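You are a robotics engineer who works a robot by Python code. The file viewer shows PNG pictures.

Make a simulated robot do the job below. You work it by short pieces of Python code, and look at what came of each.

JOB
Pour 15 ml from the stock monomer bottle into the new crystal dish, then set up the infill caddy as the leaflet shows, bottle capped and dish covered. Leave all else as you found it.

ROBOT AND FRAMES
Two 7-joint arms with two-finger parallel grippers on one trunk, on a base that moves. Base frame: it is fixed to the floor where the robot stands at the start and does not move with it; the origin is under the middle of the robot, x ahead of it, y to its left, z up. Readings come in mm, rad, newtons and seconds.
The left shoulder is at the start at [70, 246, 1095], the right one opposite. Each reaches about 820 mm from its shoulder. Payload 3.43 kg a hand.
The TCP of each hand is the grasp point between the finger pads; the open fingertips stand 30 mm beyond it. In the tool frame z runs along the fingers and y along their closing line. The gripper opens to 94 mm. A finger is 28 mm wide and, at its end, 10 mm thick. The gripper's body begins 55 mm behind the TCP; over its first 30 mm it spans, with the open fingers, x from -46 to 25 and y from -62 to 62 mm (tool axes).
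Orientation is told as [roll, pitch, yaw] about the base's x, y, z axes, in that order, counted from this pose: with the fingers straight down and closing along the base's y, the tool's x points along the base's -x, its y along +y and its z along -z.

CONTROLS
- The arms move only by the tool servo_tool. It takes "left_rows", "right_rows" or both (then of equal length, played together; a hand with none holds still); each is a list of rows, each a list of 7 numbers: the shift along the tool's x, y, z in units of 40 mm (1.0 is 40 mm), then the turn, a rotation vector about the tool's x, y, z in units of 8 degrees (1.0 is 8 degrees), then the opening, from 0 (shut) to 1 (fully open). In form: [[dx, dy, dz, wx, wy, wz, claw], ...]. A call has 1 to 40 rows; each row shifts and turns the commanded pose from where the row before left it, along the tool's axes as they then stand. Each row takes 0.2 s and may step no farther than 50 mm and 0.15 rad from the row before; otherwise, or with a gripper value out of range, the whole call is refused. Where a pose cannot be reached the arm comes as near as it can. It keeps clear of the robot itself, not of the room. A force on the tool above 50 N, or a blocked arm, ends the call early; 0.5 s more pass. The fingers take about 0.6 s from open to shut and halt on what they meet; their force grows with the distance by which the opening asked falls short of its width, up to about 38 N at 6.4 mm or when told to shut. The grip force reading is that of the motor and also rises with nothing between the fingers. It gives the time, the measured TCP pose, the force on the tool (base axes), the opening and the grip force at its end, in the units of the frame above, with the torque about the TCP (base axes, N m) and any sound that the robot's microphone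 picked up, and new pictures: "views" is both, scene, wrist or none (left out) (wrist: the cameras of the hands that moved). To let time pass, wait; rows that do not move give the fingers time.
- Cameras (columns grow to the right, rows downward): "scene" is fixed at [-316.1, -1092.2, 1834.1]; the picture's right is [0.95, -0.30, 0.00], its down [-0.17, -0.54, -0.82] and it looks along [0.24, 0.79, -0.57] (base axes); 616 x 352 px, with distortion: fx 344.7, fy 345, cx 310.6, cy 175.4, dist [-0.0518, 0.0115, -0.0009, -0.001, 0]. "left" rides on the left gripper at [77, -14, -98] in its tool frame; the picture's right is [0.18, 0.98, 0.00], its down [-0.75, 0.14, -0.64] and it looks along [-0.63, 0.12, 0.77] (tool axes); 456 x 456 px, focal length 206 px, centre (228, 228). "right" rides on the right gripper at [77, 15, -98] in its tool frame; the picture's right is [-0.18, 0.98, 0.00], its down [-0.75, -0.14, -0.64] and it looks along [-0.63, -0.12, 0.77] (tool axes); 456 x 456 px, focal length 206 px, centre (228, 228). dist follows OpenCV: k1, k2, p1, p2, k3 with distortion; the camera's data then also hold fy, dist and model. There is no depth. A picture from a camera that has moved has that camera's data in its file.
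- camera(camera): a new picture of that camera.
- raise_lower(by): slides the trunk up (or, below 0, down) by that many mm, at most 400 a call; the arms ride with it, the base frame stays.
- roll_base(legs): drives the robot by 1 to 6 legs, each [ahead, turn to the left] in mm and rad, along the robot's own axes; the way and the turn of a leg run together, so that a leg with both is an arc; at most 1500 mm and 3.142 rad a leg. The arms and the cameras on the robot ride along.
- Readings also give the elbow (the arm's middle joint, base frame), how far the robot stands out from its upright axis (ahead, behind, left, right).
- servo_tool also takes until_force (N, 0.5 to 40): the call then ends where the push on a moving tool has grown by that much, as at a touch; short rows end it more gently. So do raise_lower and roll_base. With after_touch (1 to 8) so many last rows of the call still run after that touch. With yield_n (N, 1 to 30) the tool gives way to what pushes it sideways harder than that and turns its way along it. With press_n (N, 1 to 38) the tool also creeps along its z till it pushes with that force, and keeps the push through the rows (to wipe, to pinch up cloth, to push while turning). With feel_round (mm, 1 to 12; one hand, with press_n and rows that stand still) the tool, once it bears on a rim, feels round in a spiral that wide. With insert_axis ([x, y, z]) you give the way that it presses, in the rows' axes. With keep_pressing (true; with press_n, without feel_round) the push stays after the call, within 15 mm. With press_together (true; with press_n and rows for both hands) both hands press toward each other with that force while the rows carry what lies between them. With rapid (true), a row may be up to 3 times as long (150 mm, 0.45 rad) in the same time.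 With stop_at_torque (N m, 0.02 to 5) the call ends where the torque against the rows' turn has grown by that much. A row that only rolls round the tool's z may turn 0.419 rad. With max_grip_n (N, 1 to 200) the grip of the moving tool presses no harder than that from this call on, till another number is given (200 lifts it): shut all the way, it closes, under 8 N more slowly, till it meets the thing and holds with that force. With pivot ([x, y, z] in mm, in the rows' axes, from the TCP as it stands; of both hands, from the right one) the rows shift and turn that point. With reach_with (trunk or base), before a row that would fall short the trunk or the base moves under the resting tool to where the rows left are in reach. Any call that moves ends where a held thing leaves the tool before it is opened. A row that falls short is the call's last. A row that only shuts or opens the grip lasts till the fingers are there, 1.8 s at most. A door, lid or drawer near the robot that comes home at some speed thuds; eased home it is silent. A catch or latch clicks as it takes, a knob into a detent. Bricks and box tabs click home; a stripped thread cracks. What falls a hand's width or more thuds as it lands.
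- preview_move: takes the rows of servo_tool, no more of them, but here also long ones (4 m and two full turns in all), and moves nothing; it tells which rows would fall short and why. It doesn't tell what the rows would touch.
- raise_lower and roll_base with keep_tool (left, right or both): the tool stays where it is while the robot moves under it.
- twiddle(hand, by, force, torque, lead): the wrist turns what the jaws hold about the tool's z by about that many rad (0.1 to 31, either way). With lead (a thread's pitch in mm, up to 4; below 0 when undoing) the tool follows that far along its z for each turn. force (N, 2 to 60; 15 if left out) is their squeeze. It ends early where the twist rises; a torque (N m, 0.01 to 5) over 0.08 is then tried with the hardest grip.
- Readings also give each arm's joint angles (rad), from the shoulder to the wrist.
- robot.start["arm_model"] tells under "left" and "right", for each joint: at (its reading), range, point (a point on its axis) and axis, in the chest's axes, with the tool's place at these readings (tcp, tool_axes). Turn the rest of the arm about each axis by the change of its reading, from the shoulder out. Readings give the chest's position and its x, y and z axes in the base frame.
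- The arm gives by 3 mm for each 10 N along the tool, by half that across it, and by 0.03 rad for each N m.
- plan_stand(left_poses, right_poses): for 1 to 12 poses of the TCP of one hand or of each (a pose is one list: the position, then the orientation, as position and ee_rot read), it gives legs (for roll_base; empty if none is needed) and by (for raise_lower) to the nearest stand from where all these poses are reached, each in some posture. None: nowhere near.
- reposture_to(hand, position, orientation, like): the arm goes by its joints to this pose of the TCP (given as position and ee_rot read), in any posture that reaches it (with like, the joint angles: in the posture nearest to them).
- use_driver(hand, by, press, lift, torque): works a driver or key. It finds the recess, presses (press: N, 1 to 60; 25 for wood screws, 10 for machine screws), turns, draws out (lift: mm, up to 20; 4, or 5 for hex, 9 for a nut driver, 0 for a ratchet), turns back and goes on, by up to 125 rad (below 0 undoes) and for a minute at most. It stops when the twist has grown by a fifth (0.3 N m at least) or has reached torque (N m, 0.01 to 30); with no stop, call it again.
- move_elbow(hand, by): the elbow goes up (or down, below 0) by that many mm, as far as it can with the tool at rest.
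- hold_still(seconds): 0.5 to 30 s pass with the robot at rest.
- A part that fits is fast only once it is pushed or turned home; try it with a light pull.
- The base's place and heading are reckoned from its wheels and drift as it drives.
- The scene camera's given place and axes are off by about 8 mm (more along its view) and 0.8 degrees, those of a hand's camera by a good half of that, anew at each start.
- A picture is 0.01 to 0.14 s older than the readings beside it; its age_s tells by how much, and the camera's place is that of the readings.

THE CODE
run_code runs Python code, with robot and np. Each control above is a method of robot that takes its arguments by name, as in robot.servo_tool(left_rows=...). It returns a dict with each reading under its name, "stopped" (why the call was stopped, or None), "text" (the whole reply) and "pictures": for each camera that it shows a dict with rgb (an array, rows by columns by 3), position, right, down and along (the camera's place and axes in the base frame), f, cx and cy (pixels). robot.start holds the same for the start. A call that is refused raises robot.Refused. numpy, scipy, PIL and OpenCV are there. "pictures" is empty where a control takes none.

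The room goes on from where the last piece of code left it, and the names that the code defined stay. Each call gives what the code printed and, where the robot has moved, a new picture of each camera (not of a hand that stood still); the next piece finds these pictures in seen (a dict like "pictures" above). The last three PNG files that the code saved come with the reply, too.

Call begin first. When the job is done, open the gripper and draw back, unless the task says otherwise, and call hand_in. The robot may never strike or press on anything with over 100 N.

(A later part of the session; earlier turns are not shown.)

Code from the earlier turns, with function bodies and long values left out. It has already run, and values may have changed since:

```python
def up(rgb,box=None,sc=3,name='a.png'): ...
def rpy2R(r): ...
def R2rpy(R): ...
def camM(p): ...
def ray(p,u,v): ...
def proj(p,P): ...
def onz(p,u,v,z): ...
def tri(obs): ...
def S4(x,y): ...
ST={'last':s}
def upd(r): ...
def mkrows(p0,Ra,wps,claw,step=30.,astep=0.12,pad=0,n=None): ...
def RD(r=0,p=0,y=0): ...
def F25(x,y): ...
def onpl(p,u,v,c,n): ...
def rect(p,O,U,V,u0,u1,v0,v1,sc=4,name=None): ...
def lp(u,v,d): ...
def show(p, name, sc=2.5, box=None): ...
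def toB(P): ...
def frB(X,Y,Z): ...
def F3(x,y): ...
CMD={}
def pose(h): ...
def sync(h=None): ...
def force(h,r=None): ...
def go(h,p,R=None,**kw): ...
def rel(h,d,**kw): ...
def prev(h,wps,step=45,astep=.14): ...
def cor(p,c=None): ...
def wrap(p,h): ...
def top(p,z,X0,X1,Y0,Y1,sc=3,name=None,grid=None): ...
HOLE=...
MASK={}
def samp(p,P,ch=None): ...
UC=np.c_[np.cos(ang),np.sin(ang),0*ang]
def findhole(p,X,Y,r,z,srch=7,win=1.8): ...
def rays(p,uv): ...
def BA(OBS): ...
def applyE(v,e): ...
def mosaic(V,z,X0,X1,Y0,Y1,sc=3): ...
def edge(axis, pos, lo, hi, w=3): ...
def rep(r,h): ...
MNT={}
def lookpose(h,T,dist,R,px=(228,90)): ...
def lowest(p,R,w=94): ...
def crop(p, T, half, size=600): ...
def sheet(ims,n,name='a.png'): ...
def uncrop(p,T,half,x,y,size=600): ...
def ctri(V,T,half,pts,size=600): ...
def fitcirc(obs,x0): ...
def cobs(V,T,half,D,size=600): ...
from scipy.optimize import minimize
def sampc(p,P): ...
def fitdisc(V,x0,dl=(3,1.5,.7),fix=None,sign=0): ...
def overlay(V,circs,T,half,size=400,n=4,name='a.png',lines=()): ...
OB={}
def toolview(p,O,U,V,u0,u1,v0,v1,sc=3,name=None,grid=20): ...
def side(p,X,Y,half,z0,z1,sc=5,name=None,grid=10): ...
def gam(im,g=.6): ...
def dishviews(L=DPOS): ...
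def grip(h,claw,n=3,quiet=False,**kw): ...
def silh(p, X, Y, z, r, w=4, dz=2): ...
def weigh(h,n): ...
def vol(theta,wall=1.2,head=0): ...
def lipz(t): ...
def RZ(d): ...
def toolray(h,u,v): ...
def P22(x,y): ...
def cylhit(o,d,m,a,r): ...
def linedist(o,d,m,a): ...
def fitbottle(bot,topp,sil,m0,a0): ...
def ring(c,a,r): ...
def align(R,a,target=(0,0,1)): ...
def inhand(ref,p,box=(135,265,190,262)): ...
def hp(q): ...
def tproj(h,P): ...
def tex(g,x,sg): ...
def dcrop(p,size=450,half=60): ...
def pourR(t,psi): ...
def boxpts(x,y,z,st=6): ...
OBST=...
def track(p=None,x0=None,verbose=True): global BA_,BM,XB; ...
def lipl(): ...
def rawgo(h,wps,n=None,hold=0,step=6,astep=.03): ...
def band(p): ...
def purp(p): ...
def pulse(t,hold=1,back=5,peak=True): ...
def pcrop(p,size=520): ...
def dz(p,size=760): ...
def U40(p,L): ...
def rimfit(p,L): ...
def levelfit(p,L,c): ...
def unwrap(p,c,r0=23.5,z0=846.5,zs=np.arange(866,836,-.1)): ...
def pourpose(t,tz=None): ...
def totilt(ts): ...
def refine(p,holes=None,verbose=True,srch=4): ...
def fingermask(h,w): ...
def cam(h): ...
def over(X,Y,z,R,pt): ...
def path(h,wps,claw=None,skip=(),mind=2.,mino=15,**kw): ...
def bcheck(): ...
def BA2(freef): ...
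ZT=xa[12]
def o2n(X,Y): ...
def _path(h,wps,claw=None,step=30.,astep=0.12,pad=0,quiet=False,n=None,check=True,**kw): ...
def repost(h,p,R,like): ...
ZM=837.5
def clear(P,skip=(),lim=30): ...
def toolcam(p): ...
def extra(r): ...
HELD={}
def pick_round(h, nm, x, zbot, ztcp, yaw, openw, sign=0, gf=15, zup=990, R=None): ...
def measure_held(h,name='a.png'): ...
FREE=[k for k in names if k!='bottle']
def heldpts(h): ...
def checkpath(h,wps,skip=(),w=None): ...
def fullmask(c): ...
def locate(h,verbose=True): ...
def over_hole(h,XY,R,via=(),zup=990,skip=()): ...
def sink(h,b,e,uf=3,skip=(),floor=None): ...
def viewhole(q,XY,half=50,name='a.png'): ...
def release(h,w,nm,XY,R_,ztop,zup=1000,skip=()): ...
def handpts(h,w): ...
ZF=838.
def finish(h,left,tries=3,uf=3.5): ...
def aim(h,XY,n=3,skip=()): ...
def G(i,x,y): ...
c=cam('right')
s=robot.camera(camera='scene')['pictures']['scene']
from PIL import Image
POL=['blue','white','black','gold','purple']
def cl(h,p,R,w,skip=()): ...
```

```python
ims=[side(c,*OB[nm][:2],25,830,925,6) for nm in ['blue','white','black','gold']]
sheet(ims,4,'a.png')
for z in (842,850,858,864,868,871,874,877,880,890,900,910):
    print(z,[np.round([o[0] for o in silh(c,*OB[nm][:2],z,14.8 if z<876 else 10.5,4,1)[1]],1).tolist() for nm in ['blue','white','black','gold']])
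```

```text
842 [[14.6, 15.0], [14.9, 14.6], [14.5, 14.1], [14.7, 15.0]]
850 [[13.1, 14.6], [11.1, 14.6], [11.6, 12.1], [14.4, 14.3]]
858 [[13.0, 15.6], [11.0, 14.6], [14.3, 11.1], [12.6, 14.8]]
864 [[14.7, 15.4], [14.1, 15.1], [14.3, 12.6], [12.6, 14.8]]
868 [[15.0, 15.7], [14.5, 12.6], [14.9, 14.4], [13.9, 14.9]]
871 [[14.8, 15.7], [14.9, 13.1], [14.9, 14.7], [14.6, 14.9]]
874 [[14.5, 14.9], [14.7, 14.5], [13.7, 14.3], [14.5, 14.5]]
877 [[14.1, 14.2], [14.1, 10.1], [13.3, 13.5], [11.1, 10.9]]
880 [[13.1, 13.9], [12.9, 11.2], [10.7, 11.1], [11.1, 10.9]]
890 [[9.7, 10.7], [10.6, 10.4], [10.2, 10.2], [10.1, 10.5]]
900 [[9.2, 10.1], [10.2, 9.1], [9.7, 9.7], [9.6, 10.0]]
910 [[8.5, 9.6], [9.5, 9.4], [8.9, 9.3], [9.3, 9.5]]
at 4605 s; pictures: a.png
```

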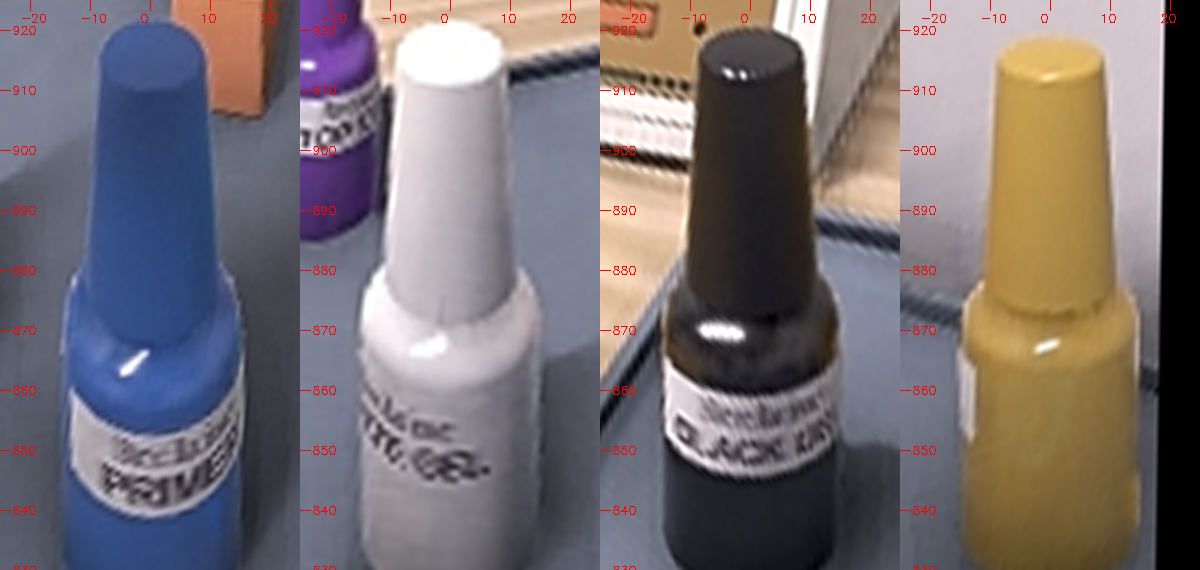

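```python
def toolcamF(p,F):
    q=dict(p);t,Mt=MNT[p['h']];q['position']=F@t;M=Mt@F.T;q['right'],q['down'],q['along']=M;q.pop('fl',None);return q
def measure2(h,name='a.png'):
    H=HELD[h];c=cam(h);m=MASK[h].copy();MASK[h]=np.zeros_like(m);MASK[h][285:]=True;F=H['F'];tc=toolcamF(c,F)
    x0=H['top0'];y,s_=fitdisc([tc],[*x0,H['r']],dl=(2,1,.6),fix=(2,3),sign=H['sign']);y2,s2=fitdisc([tc],y,dl=(1,.6),fix=(3,),sign=H['sign']);MASK[h]=m
    print('in hand',y,s_,'expected',np.round(x0,2),'free z',y2,s2,'w',c['w']);setheld(h,y[:2])
    zb=x0[2]-H['len']
    overlay([tc],[y,[y[0],y[1],zb,H['R']]],[x0[0],x0[1],x0[2]-30],50,600,1,name);return tc
def setheld(h,xy):
    H=HELD[h];F=H['F'];zt=H['top0'][2];zb=zt-H['len'];H['bot']=F.T@np.array([xy[0],xy[1],zb])
    H['pts']=np.vstack([(np.array([xy[0],xy[1],z])+UC[::2]*(H['R'] if z<zb+H['hb'] else H['r']+1))@F for z in np.linspace(zb,zt,9)])
def pick2(h,nm,x,Rb,hb,ztip,pitch,yaw,openw,sign=0,gf=18,zup=1000,via=(),zc=None,zbot=ZM):
    R=RD(0,pitch,yaw);x=np.array(x,float);p0,_=CMD[h];tz=R[:,2];zc=ztip+5 if zc is None else zc
    def tcp(xy):
        tip=np.array([xy[0],xy[1],zc])+tz*(zc-ztip)/-tz[2];return tip-30*tz
    t=tcp(x);hov=t+[0,0,x[2]+10-ztip]
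    path(h,[([p0[0],p0[1],max(zup,p0[2])],None),*via,([t[0],t[1],max(zup,hov[2])],R),(hov,R)],claw=openw/94,pad=2,quiet=True)
    c=cam(h);y,s_=fitdisc([c],x,dl=(2,1,.6),fix=(2,3),sign=sign);print('seen at',y,s_,'was',x)
    overlay([c],[y,[y[0],y[1],zbot,Rb]],[x[0],x[1],x[2]-30],50,500,1,'b.png')
    assert np.hypot(*(y-x)[:2])<5
    sk=(nm,nm+'c')
    r=go(h,tcp(y),R,step=5,until_force=4,skip=sk,pad=2,quiet=True)
    assert not r['stopped']
    r=grip(h,0,7,max_grip_n=gf);pt=pose(h)[0]*.5+CMD[h][0]*.5
    for k in sk: OBST.pop(k,None)
    go(h,CMD[h][0]+[0,0,10],None,step=5,quiet=True,skip=('mat',));go(h,[*CMD[h][0][:2],zup],None,step=20,pad=2,quiet=True)
    F=RD(0,pitch,0);top0=RZ(-yaw)@(y[:3]-pt)
    HELD[h]=dict(nm=nm,F=F,top0=top0,len=x[2]-zbot,r=x[3],R=Rb,hb=hb,sign=sign,ztop=top0[2]);return measure2(h)
print(RD(0,-10,0)[:,2],RZ(10))
tc=pick2('right','blue',[669.3,-510.4,916.1,8.9],14.8,42,863.5,-10,10,52)
```

```text
[ 0.174  0.    -0.985] [[ 0.985 -0.174  0.   ]
 [ 0.174  0.985  0.   ]
 [ 0.     0.     1.   ]]
seen at [ 669.22 -510.61  916.1     8.9 ] 6.33 was [ 669.3 -510.4  916.1    8.9]
t=4614.0 right p=[ 665.2 -512.7  894.8] rpy=[-0.1 -9.8 10.1] F=[-0.2  0.5  0.2] M=[-0.   -0.08 -0.03] w=27.7 g=18.1 el=[ 325. -642. 1124.] 
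in hand [ 8.07 -0.   21.98  8.9 ] 9.85 expected [ 4.31  0.85 21.98] free z [ 6.49  0.27 22.79  8.9 ] 9.94 w 27.7
at 4616 s; pictures: scene, right, b.png, a.png
```

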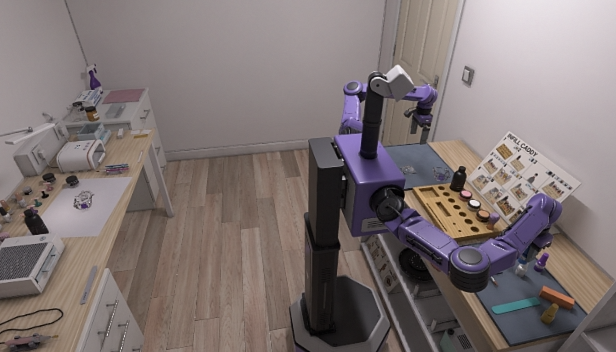

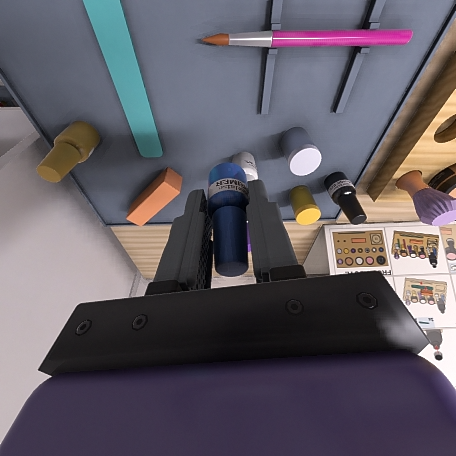

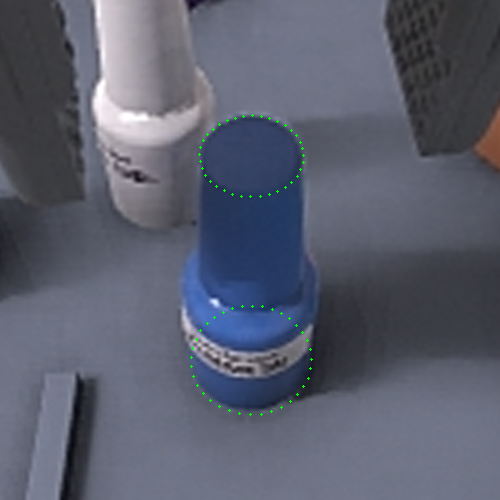

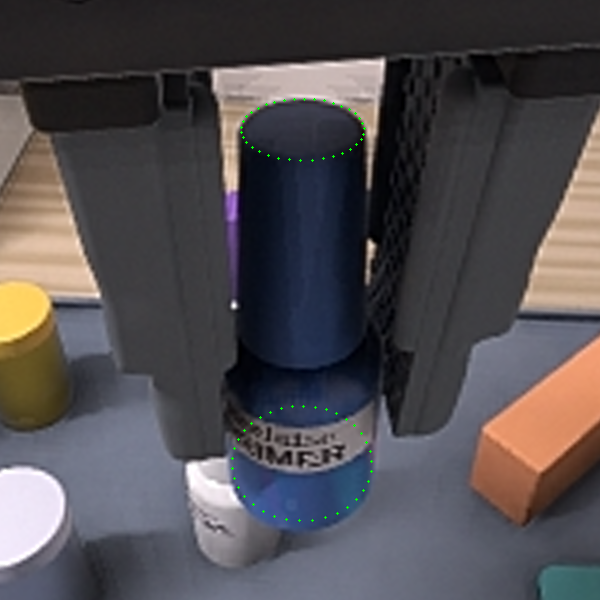

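```python
def fitbody(p,x0,rt,rb,L,dl=(1.5,.8,.5),fixz=False,tilt=False):
    x=np.r_[np.array(x0[:3],float),0.]
    a=p['position'][:2]-x[:2];a/=np.linalg.norm(a);near=UC[UC[:,:2]@a>.3]
    free=[0,1]+([] if fixz else [2])+([3] if tilt else [])
    for d in dl:
        def f(y):
            z=x.copy();z[free]=y;c=z[:3];b=c+[z[3],0,-L]
            s1=np.sqrt(np.linalg.norm(sampc(p,c+UC*(rt-d))-sampc(p,c+UC*(rt+d)),axis=1)+4)
            s2=np.sqrt(np.linalg.norm(sampc(p,b+near*(rb-1.5*d))-sampc(p,b+near*(rb+1.5*d)),axis=1)+4)
            return -np.nanmean(s1)-np.nanmean(s2)
        y=x[free];s_=minimize(f,y,method='Nelder-Mead',options=dict(initial_simplex=np.vstack([y,y+np.eye(len(y))*d]),xatol=.05,fatol=1e-3));x[free]=s_.x
    return x.round(2),round(-s_.fun,2)
m=MASK['right'].copy();MASK['right']=np.zeros_like(m)
for x0 in ([4.3,0,22],[6.5,.2,22.8],[5,0,23.5]):
    y,s_=fitbody(tc,x0,8.9,14.3,78.6);print(y,s_)
MASK['right']=m
overlay([tc],[[*y[:3],8.9],[y[0],y[1],y[2]-78.6,14.3]],[4,0,-8],50,800,1,'a.png')
```

```text
[ 4.02  0.67 24.    0.  ] 17.87
[ 4.03  0.66 23.97  0.  ] 17.87
[ 4.03  0.68 23.99  0.  ] 17.87
at 4616 s; pictures: a.png
```

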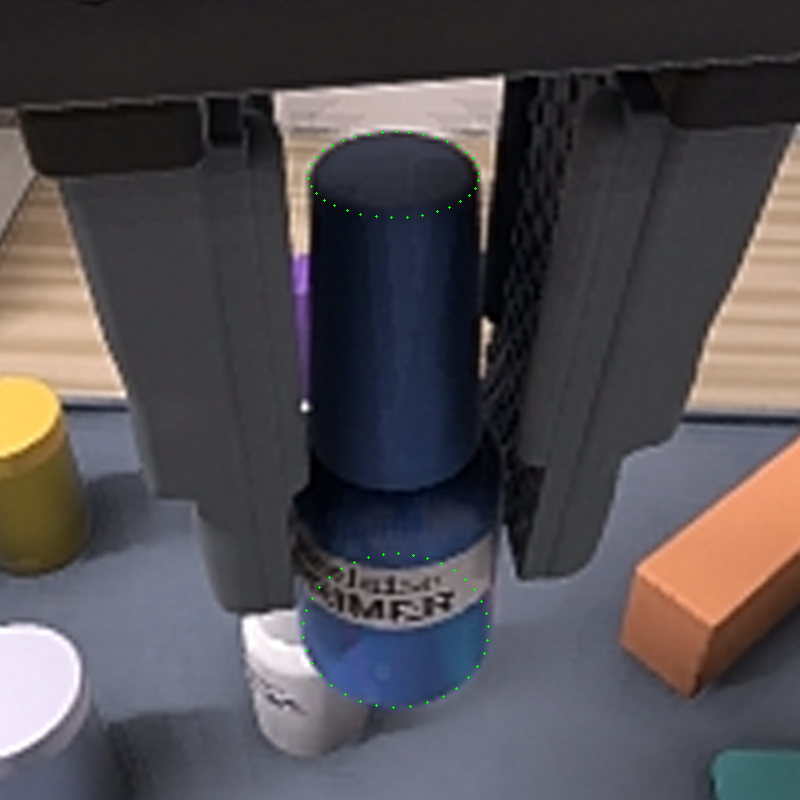

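```python
def measure2(h,name='a.png'):
    H=HELD[h];c=cam(h);m=MASK[h].copy();MASK[h]=np.zeros_like(m);MASK[h][290:]=True;F=H['F'];tc=toolcamF(c,F)
    x0=H['top0'];y,s_=fitbody(tc,x0+[0,0,1],H['r'],H['R']-.5,H['len']);MASK[h]=m
    print('in hand',y,s_,'expected',np.round(x0,2),'w',c['w']);setheld(h,y[:2])
    overlay([tc],[[*y[:3],H['r']],[y[0],y[1],y[2]-H['len'],H['R']-.5]],[x0[0],x0[1],x0[2]-30],50,600,1,name);return tc
setheld('right',y[:2])
for yaw in (-10,0,10,20):
    R=RD(0,-10,yaw);t=np.array([*HOLE['blue'][:2],ZF])-R@HELD['right']['bot'];print(yaw,t.round(1),cl('right',t,R,36))
R=RD(0,-10,0)
over_hole('right',HOLE['blue'],R,via=[([640,-250,1010],R),([640,0,1010],R)],zup=1005)
q,b,e=aim('right',HOLE['blue'],n=3,skip=('caddy',));viewhole(q,HOLE['blue'])
```

```text
-10 [670.5  20.9 894.6] {'bottle': 21.3, 'neck': 22.2, 'caddy': 3.7}
0 [670.6  20.2 894.6] {'bottle': 20.8, 'neck': 20.7, 'caddy': 3.7}
10 [670.8  19.5 894.6] {'bottle': 19.2, 'neck': 17.3, 'caddy': 3.7}
20 [671.1  18.9 894.6] {'bottle': 14.5, 'neck': 12.8, 'caddy': 3.7}
 refine right ['black', 'gold', 'purple', 'white'] 129 med 0.10 [ 0.94 -0.54  0.92] [-0.08 -0.01  0.05]
  bottom [675.82  21.32 863.58] err [-1.2  -0.41]
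  bottom [674.5   19.09 862.53] err [0.11 1.82]
  bottom [674.76  18.86 863.58] err [-0.15  2.05]
at 4626 s; pictures: scene, right, a.png
```

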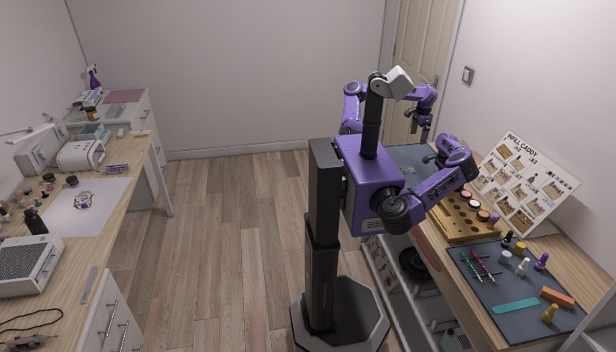

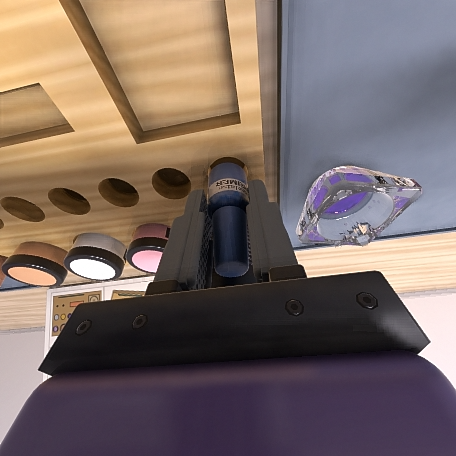

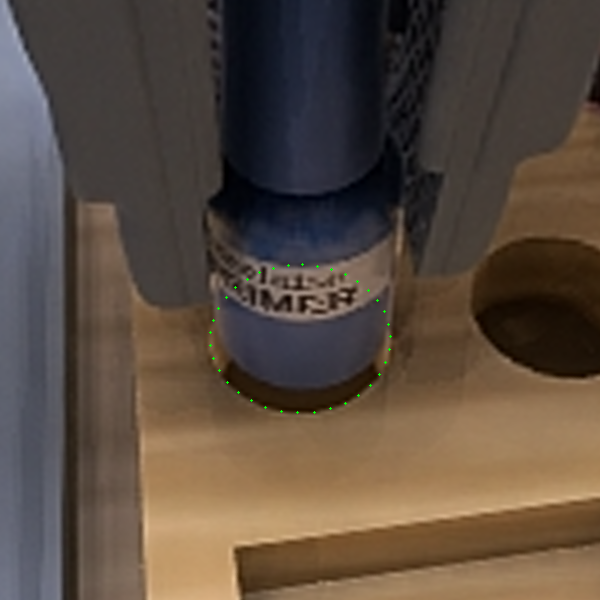

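```python
overlay([q],[[*HOLE['blue'][:2],ZT,HOLE['blue'][2]],[*b,14.3]],[*HOLE['blue'][:2],ZT+3],25,800,1,'a.png')
Image.fromarray(gam(crop(q,[*HOLE['blue'][:2],ZT+3],25,800))).save('b.png') if callable(gam) else None
print(e,CMD['right'][0],pose('right')[0],q['tp'],q['tp_true'])
```

```text
[-0.098  1.368] [669.986  20.83  919.109] [670.777  20.701 919.4  ] [670.777  20.701 919.4  ] [670.995  18.455 920.219]
at 4626 s; pictures: a.png, b.png
```

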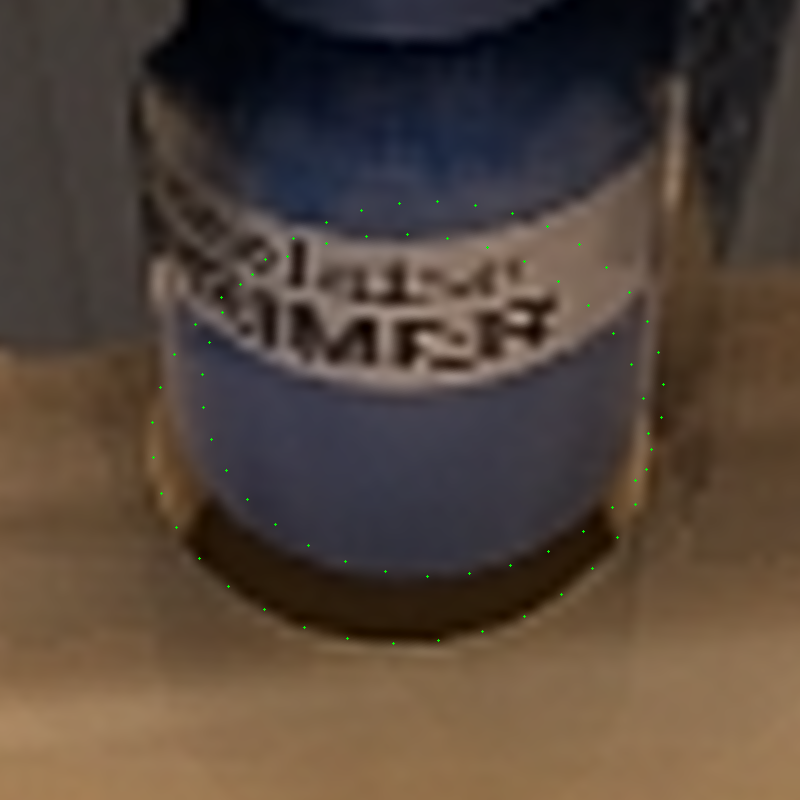

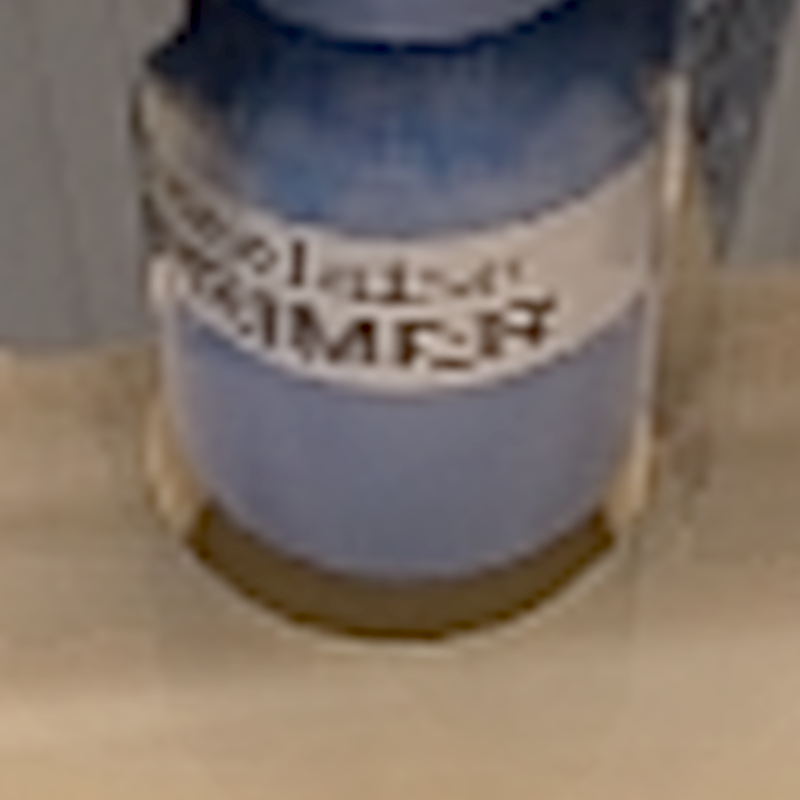

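```python
t,Mt=MNT['right']
print(q['tp_true']+q['tR_true']@t-q['position'], Mt@q['tR_true'].T-np.array([q['right'],q['down'],q['along']]))
tc2=toolcamF(q,HELD['right']['F'])
overlay([tc,tc2],[[*y[:3],8.9],[y[0],y[1],y[2]-78.6,14.3]],[4,0,-20],45,700,2,'a.png')
```

```text
[ 0.356 -1.65   1.17 ] [[-0.003  0.001 -0.001]
 [ 0.     0.003  0.   ]
 [ 0.001  0.001  0.001]]
at 4626 s; pictures: a.png
```

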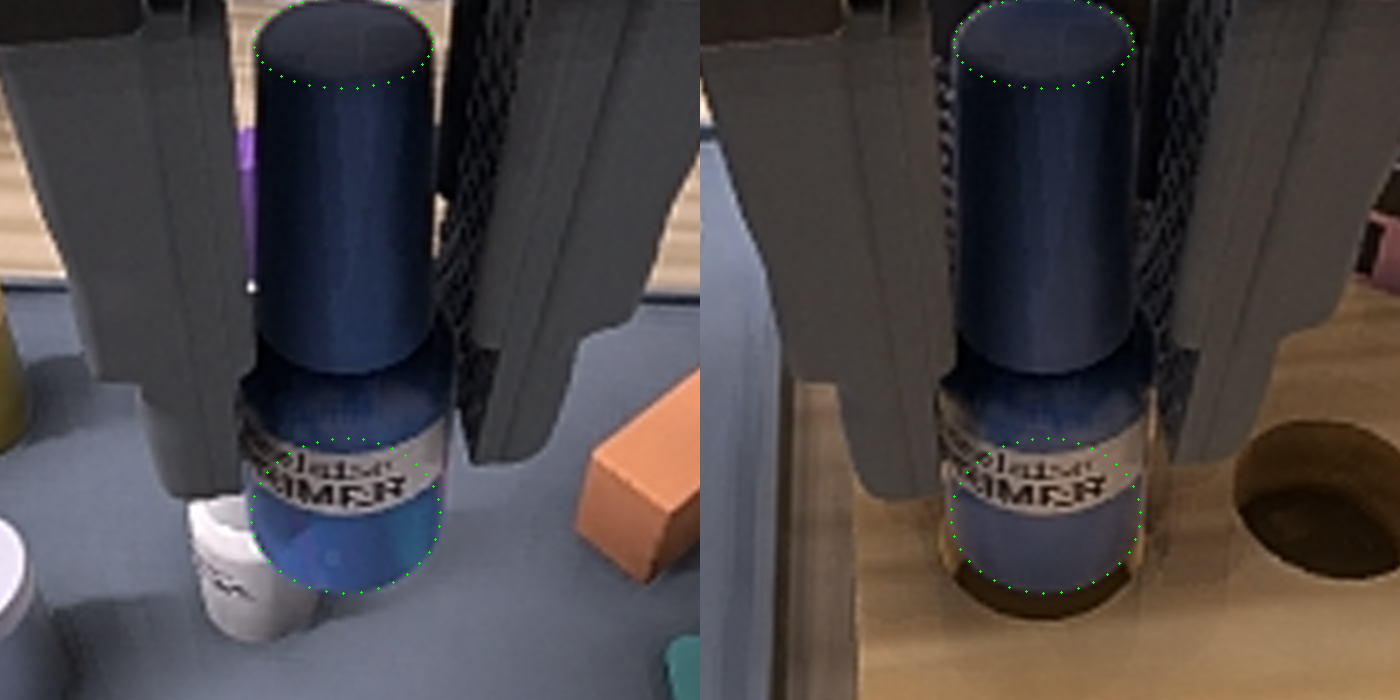

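```python
def fixtp(q):
    t,Mt=MNT[q['h']];M=np.array([q['right'],q['down'],q['along']]);R=M.T@Mt;q['tR_true']=R;q['tp_true']=q['position']-R@t;return q
def locate(h,verbose=True):
    c=cam(h);MASK[h]=fullmask(c);return fixtp(refine(c,FREE,verbose))
for i in range(3):
    q=locate('right',False);print(q['tp_true'],q['tp_true']+q['tR_true']@HELD['right']['bot'],fixtp(cor(q))['tp_true'])
q,b,e=aim('right',HOLE['blue'],n=2,skip=('caddy',))
left=sink('right',b,e);left=finish('right',left)
q=locate('right');viewhole(q,HOLE['blue']);print(q['tp_true']+q['tR_true']@HELD['right']['bot'])
```

```text
[670.574  19.948 918.957] [674.321  20.401 862.318] [670.344  22.195 918.17 ]
[670.578  19.956 918.958] [674.316  20.407 862.318] [670.344  22.195 918.17 ]
[670.558  19.943 918.995] [674.296  20.407 862.356] [670.344  22.195 918.17 ]
 refine right ['black', 'gold', 'purple', 'white'] 128 med 0.11 [ 0.24 -2.24  0.79] [-0.08  0.    0.08]
  bottom [674.33  20.4  862.32] err [0.29 0.5 ]
  bottom [674.34  20.45 862.17] err [0.28 0.46]
  sank 24.8 of 24.2 F [ 0.2 -0.3  2.6]
 refine right ['black', 'gold'] 72 med 0.10 [ 0.59 -1.46  1.21] [-0.02  0.01  0.07]
[675.299  20.945 837.503]
at 4632 s; pictures: scene, right, a.png
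```

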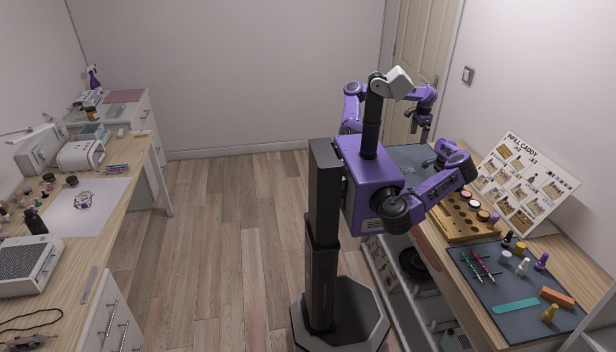

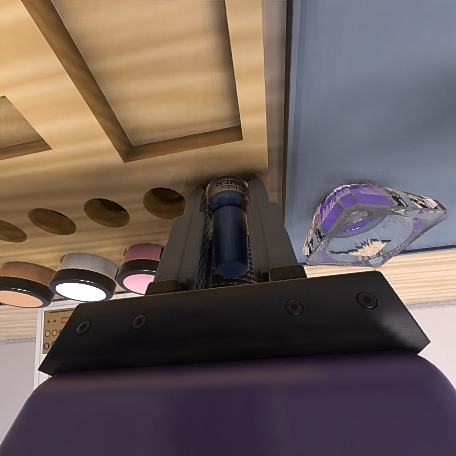

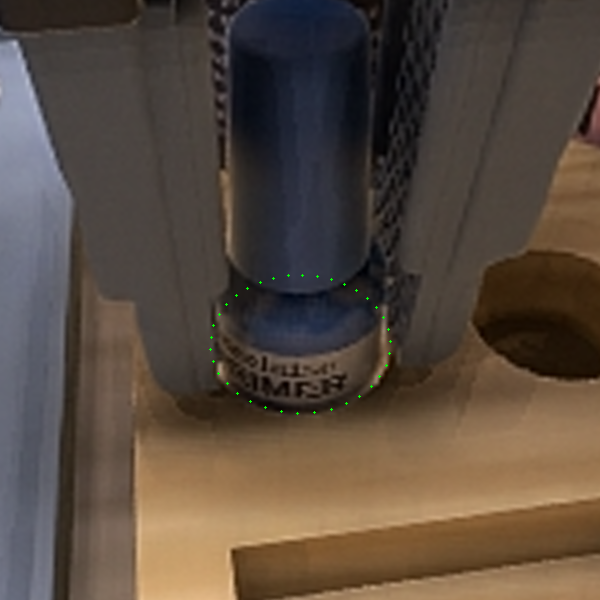

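```python
def relpol(h,nm,w=35,zup=1000):
    release(h,w,nm,HOLE[nm],15,880,zup=zup);OBST[nm+'c']=(*HOLE[nm][:2],11,918)
relpol('right','blue')
tc=pick2('right','white',[720.6,-485.6,916.4,8.9],14.8,42,863.5,-10,-15,50,via=[([640,-30,1010],None),([640,-300,1010],None)])
```

```text
seen at [ 722.57 -486.7   916.4     8.9 ] 7.49 was [ 720.6 -485.6  916.4    8.9]
t=4647.1 right p=[ 716.9 -486.8  892.7] rpy=[  0.2  -9.9 -15.1] F=[0.9 0.1 0. ] M=[0.02 0.03 0.02] w=27.9 g=18.4 el=[ 387. -614. 1153.] 
in hand [ 3.36  0.79 24.96  0.  ] 20.69 expected [ 5.01  0.94 23.59] w 27.9
at 4650 s; pictures: scene, right, b.png, a.png
```

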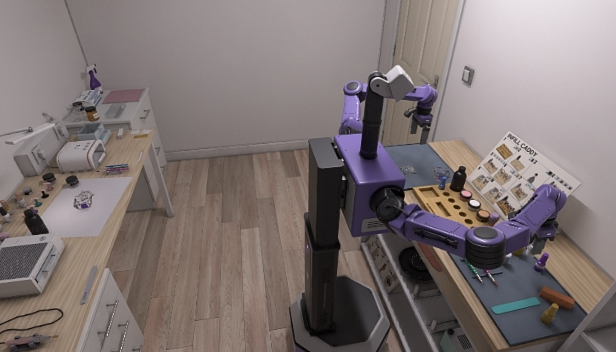

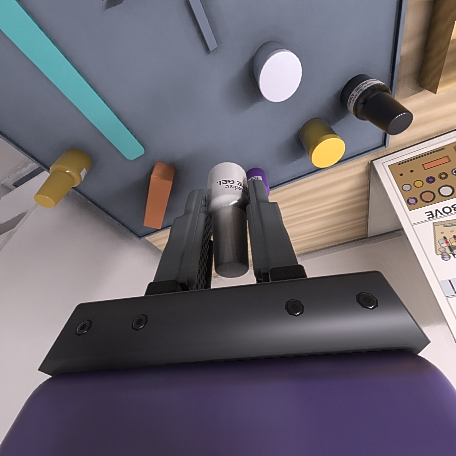

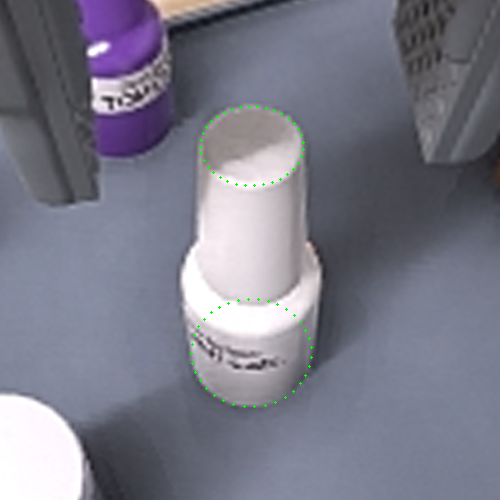

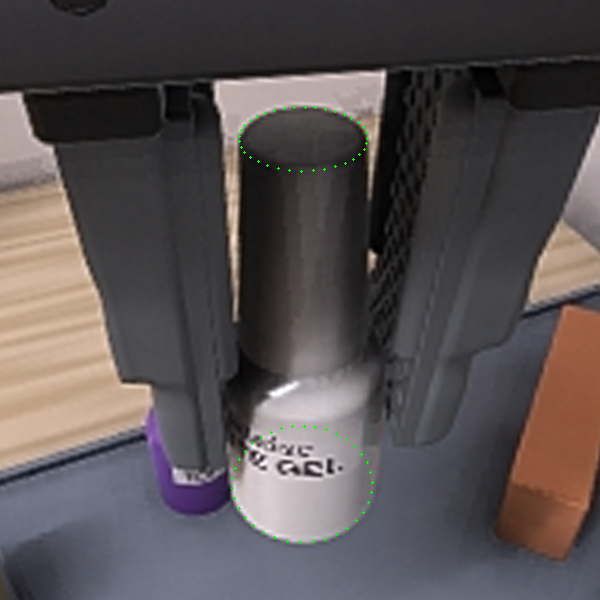

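```python
def putpol(nm,R,via=(),h='right'):
    over_hole(h,HOLE[nm],R,via=via,zup=1005)
    q,b,e=aim(h,HOLE[nm],n=3,skip=('caddy',))
    left=sink(h,b,e);left=finish(h,left)
    q=locate(h);viewhole(q,HOLE[nm]);print('end',q['tp_true']+q['tR_true']@HELD[h]['bot'],'left',left);return left
R=RD(0,-10,0)
left=putpol('white',R,via=[([640,-300,1010],R),([640,-50,1010],R)])
```

```text
refine right ['black', 'gold', 'purple', 'yellow'] 124 med 0.10 [-0.34 -0.81  1.31] [ 0.02 -0.03  0.03]
  bottom [676.13 -26.73 861.19] err [-1.64  0.83]
  bottom [673.38 -25.22 860.67] err [ 1.1  -0.68]
  bottom [673.55 -25.31 860.54] err [ 0.94 -0.59]
  sank 22.6 of 22.5 F [ 0.1 -0.5  1.1]
 refine right ['gold', 'purple'] 72 med 0.11 [ 0.02 -1.04  0.21] [0.   0.01 0.  ]
end [674.828 -26.152 837.733] left -0.06284490627785999
at 4664 s; pictures: scene, right, a.png
```

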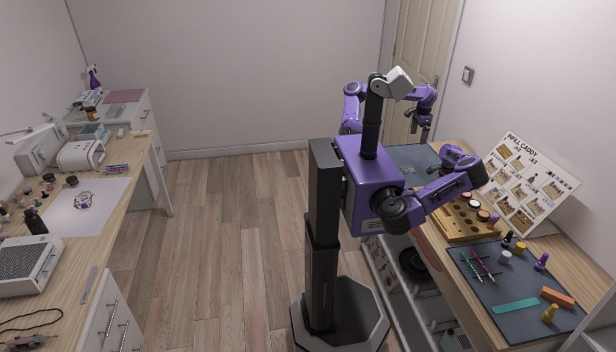

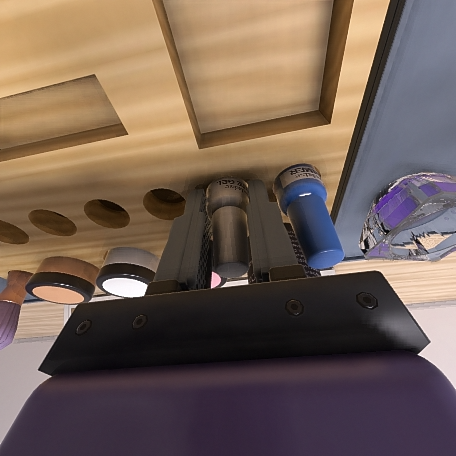

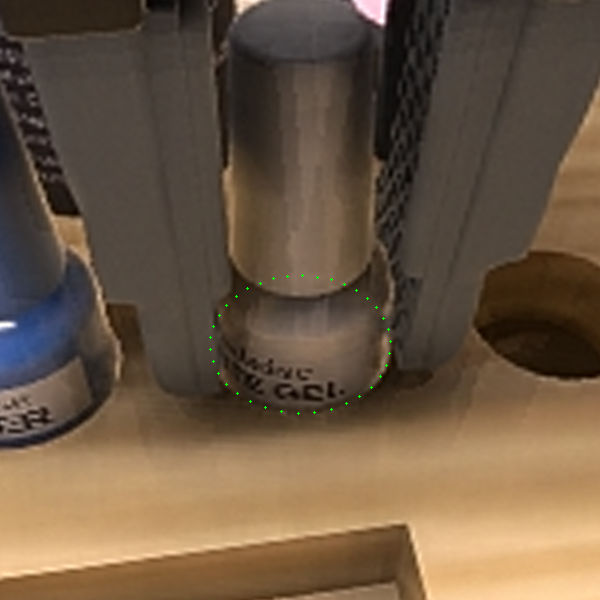

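```python
relpol('right','white',34)
R=RD(0,-10,-35);print(cl('right',np.array([753.9,-352.6,868])-25*R[:,2],R,48,('black','blackc','mat')))
tc=pick2('right','black',[753.9,-352.6,916.4,8.9],14.8,42,864,-10,-35,48,via=[([640,-60,1010],None),([660,-300,1010],None)])
```

```text
near {'blue': 5.2, 'bluec': 5.2}
{'yellow': 13.6, 'duster': 15.1}
seen at [ 752.73 -351.51  916.4     8.9 ] 7.23 was [ 753.9 -352.6  916.4    8.9]
t=4678.6 right p=[ 750.1 -348.5  892.9] rpy=[  0.   -9.8 -35.2] F=[ 0.  -1.1  0.6] M=[-0.02 -0.01 -0.02] w=27.7 g=18.3 el=[ 472. -526. 1193.] 
in hand [ 5.82  0.56 23.08  0.  ] 16.83 expected [ 4.15 -0.41 23.2 ] w 27.7
at 4681 s; pictures: scene, right, b.png, a.png
```

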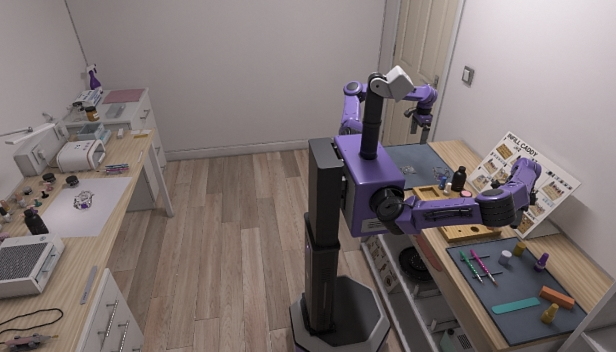

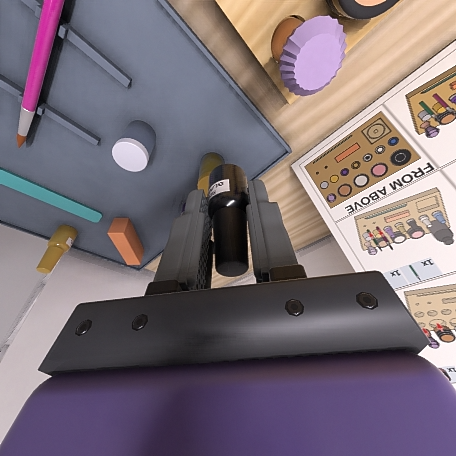

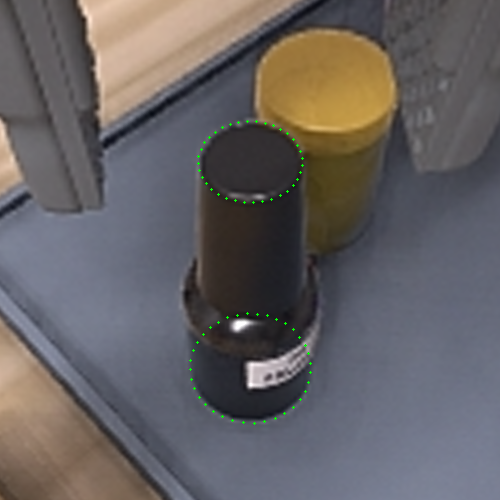

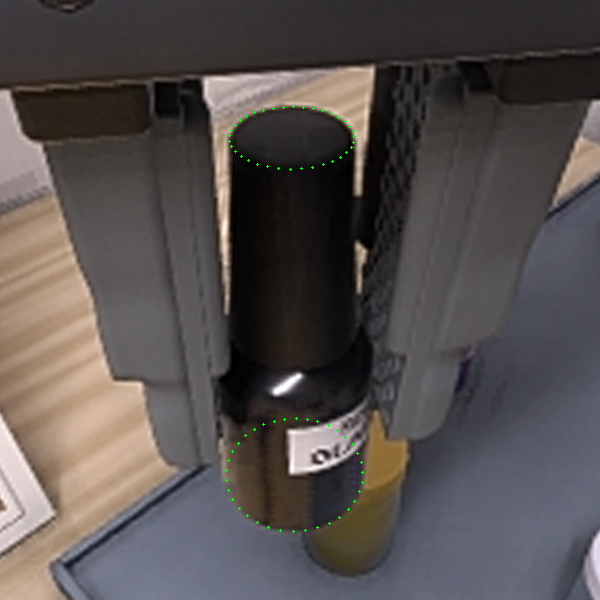

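```python
R=RD(0,-10,0)
left=putpol('black',R,via=[([660,-300,1010],R),([650,-90,1010],R)])
```

```text
refine right ['purple', 'silver', 'yellow'] 103 med 0.11 [ 1.   -0.21  0.88] [-0.02 -0.01  0.04]
  bottom [674.09 -74.82 862.54] err [0.26 2.16]
  bottom [674.84 -72.49 862.46] err [-0.48 -0.17]
  bottom [674.86 -72.52 862.44] err [-0.5  -0.14]
t=4693.4 right p=[667.4 -72.3 893.6] rpy=[  0.  -10.1   0.1] F=[0.5 0.3 0.7] M=[-0.05 -0.03  0.01] w=27.7 g=18.5 el=[ 519. -368. 1198.] STOP: stopped in row 18 (right hand): the force on the tool changed by as much as was asked; the commanded pose now lies on the row's line, as far along as the tool got
  sank 24.6 of 24.4 F [ 1.5 -0.1  1. ]
 refine right ['purple', 'yellow'] 72 med 0.11 [-0.05 -0.71 -0.22] [ 0.01  0.01 -0.  ]
end [673.982 -73.042 838.933] left -0.16129852519691212
at 4694 s; pictures: scene, right, a.png
```

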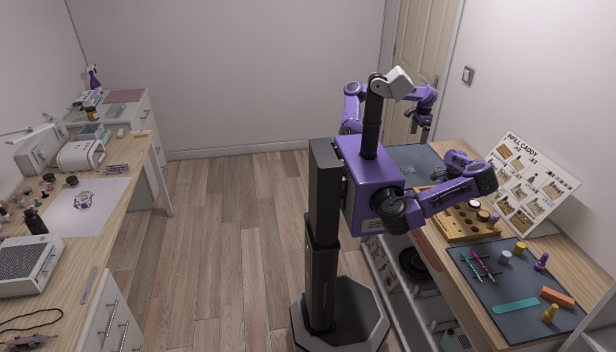

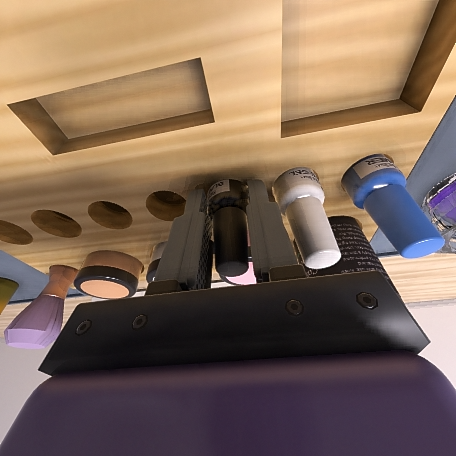

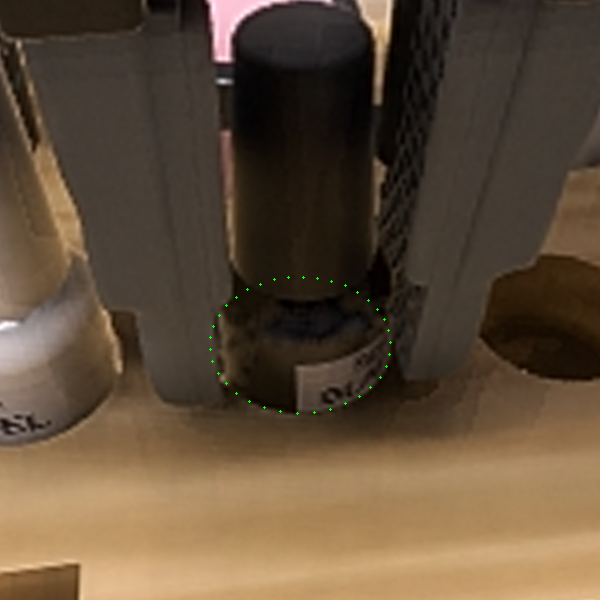

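```python
relpol('right','black',34)
for pitch in (-15,-20,-25,-30):
  for yaw in (-40,-60,-80):
    R=RD(0,pitch,yaw);t=np.array([679.7,-668.4,870])-25*R[:,2]
    print(pitch,yaw,clear(t+handpts('right',50)@R.T,('gold','goldc'),60), 'put',cl('right',np.array([*HOLE['gold'][:2],870.5])-25*RD(0,pitch,0)[:,2],RD(0,pitch,0),34) if yaw==-40 else '')
R=RD(0,-25,-60)
path('right',[([640,-100,1010],None),([620,-400,1020],R),([630,-580,1020],R)],pad=2)
c=cam('right');show(c,'a.png',2)
```

```text
near {'white': 4.5, 'whitec': 4.4}
-15 -40 {'buffer': 34.8, 'buffer1': 48.8, 'buffer2': 56.8, 'table': 31.5, 'shelf': 7.4, 'mat': 24.0} put {'black': 4.7, 'blackc': 4.7, 'caddy': 3.1}
-15 -60 {'buffer': 37.4, 'buffer1': 44.8, 'buffer2': 56.5, 'table': 31.5, 'shelf': 12.6, 'mat': 24.0} put 
-15 -80 {'buffer': 34.7, 'buffer1': 46.7, 'buffer2': 57.5, 'table': 31.5, 'shelf': 19.4, 'mat': 24.0} put 
-20 -40 {'buffer': 34.9, 'buffer1': 48.8, 'buffer2': 56.8, 'table': 30.5, 'shelf': 9.7, 'mat': 23.0} put {'black': 4.7, 'blackc': 4.7, 'caddy': 2.1}
-20 -60 {'buffer': 37.4, 'buffer1': 43.8, 'buffer2': 56.5, 'table': 30.5, 'shelf': 20.6, 'mat': 23.0} put 
-20 -80 {'buffer': 33.5, 'buffer1': 45.1, 'buffer2': 57.1, 'table': 30.5, 'shelf': 27.4, 'mat': 23.0} put 
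-25 -40 {'buffer': 35.0, 'buffer1': 48.8, 'buffer2': 56.9, 'table': 29.6, 'shelf': 9.7, 'mat': 22.1} put {'black': 4.7, 'blackc': 4.7, 'caddy': 1.1}
-25 -60 {'buffer': 37.4, 'buffer1': 42.8, 'buffer2': 56.6, 'table': 29.6, 'shelf': 20.6, 'mat': 22.1} put 
-25 -80 {'buffer': 32.2, 'buffer1': 43.5, 'buffer2': 56.8, 'table': 29.6, 'shelf': 30.2, 'mat': 22.1} put 
-30 -40 {'buffer': 35.2, 'buffer1': 48.8, 'buffer2': 57.1, 'table': 28.7, 'shelf': 9.9, 'mat': 21.2} put {'black': 4.7, 'blackc': 4.8, 'caddy': 0.2}
-30 -60 {'buffer': 37.4, 'buffer1': 41.9, 'buffer2': 56.7, 'table': 28.7, 'shelf': 20.8, 'mat': 21.2} put 
-30 -80 {'buffer': 31.1, 'buffer1': 42.0, 'buffer2': 56.4, 'table': 28.7, 'shelf': 30.3, 'mat': 21.2} put 
t=4703.2 right p=[ 630.5 -579.3 1023.1] rpy=[ -0.2 -24.9 -59.7] F=[-0.3 -0.1 -0.1] M=[0.02 0.01 0.  ] w=33.7 g=0.1 el=[ 293. -651. 1134.]
at 4703 s; pictures: scene, right, a.png
```

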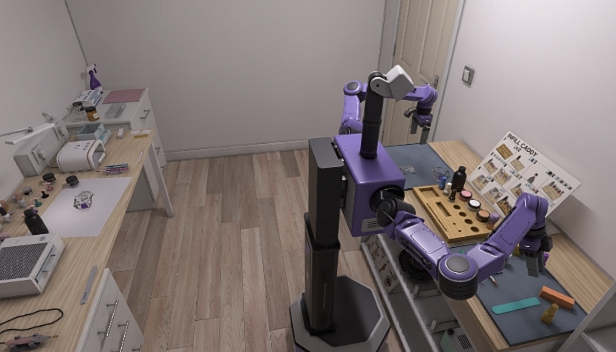

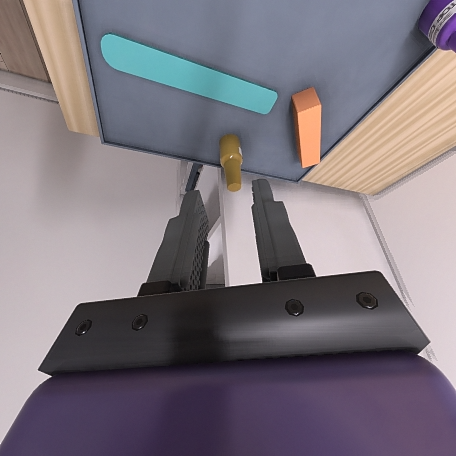

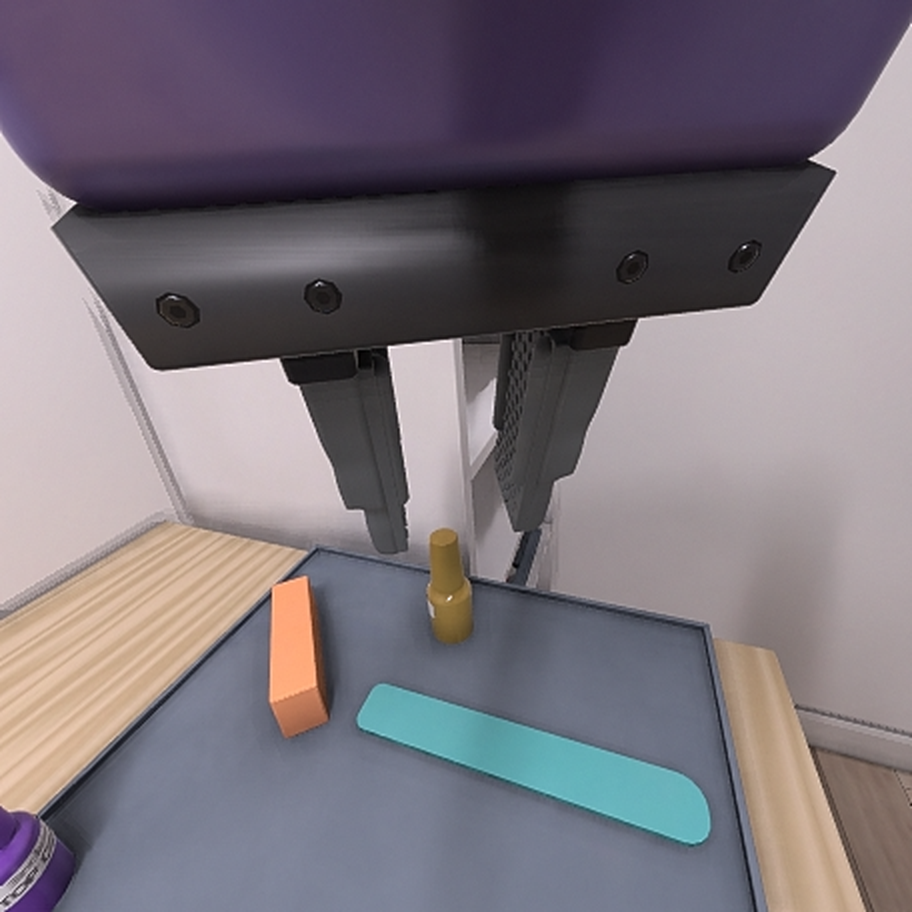

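```python
RM2=[c]
tc=pick2('right','gold',[679.7,-668.4,916.1,8.9],14.8,42,865.5,-20,-70,48,zc=869)
```

```text
seen at [ 680.32 -668.7   916.1     8.9 ] 6.53 was [ 679.7 -668.4  916.1    8.9]
t=4711.4 right p=[ 676.2 -659.3  892.5] rpy=[  0.2 -20.  -69.9] F=[ 1.  -0.1  0.8] M=[-0.03 -0.    0.02] w=27.9 g=18.2 el=[ 327. -643. 1139.] 
in hand [ 9.48  0.7  25.12  0.  ] 14.68 expected [ 9.76  0.41 23.07] w 27.9
at 4714 s; pictures: scene, right, b.png, a.png
```

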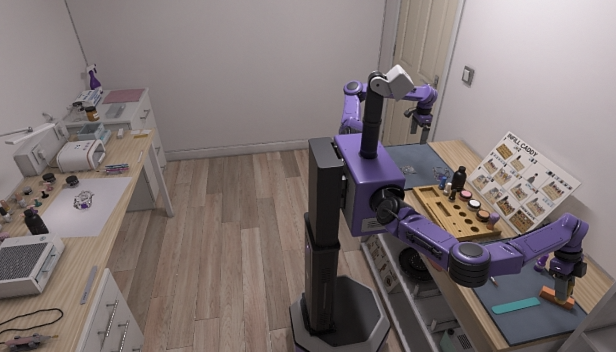

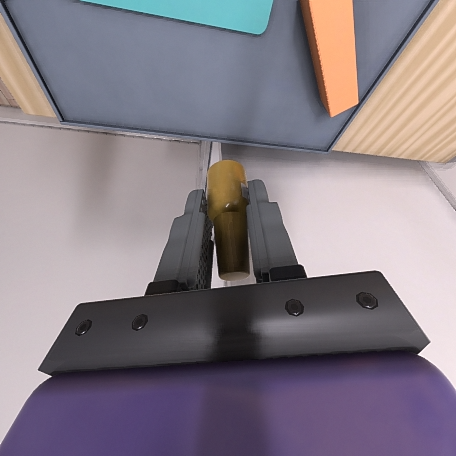

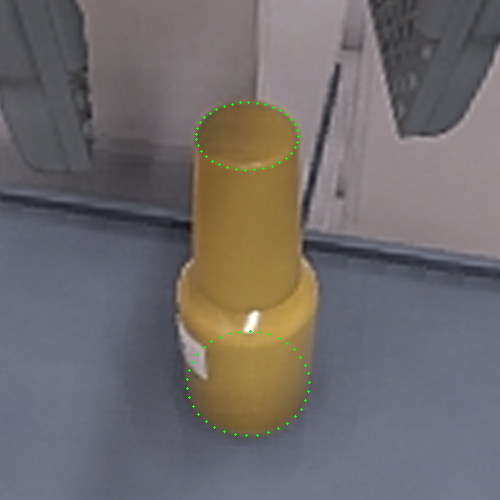

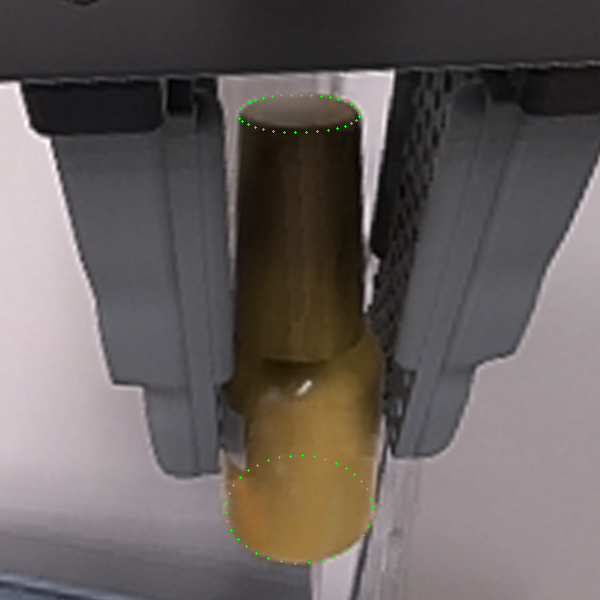

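```python
R=RD(0,-20,0)
left=putpol('gold',R,via=[([640,-580,1010],None),([640,-350,1010],R),([650,-130,1010],R)])
```

```text
refine right ['mag', 'purple', 'silver', 'yellow'] 137 med 0.10 [0.93 0.59 0.19] [-0.06 -0.07  0.1 ]
  bottom [ 676.   -120.27  861.89] err [-1.79  0.87]
  bottom [ 674.22 -119.02  862.28] err [-0.01 -0.38]
  bottom [ 673.24 -119.79  861.84] err [0.98 0.4 ]
  sank 24.9 of 23.8 F [ 0.2 -1.1  3.1]
 refine right ['mag', 'silver', 'yellow'] 100 med 0.10 [ 1.35 -1.03  0.74] [-0.    0.01  0.07]
end [ 673.887 -118.948  837.491] left -1.0574409587353557
at 4729 s; pictures: scene, right, a.png
```

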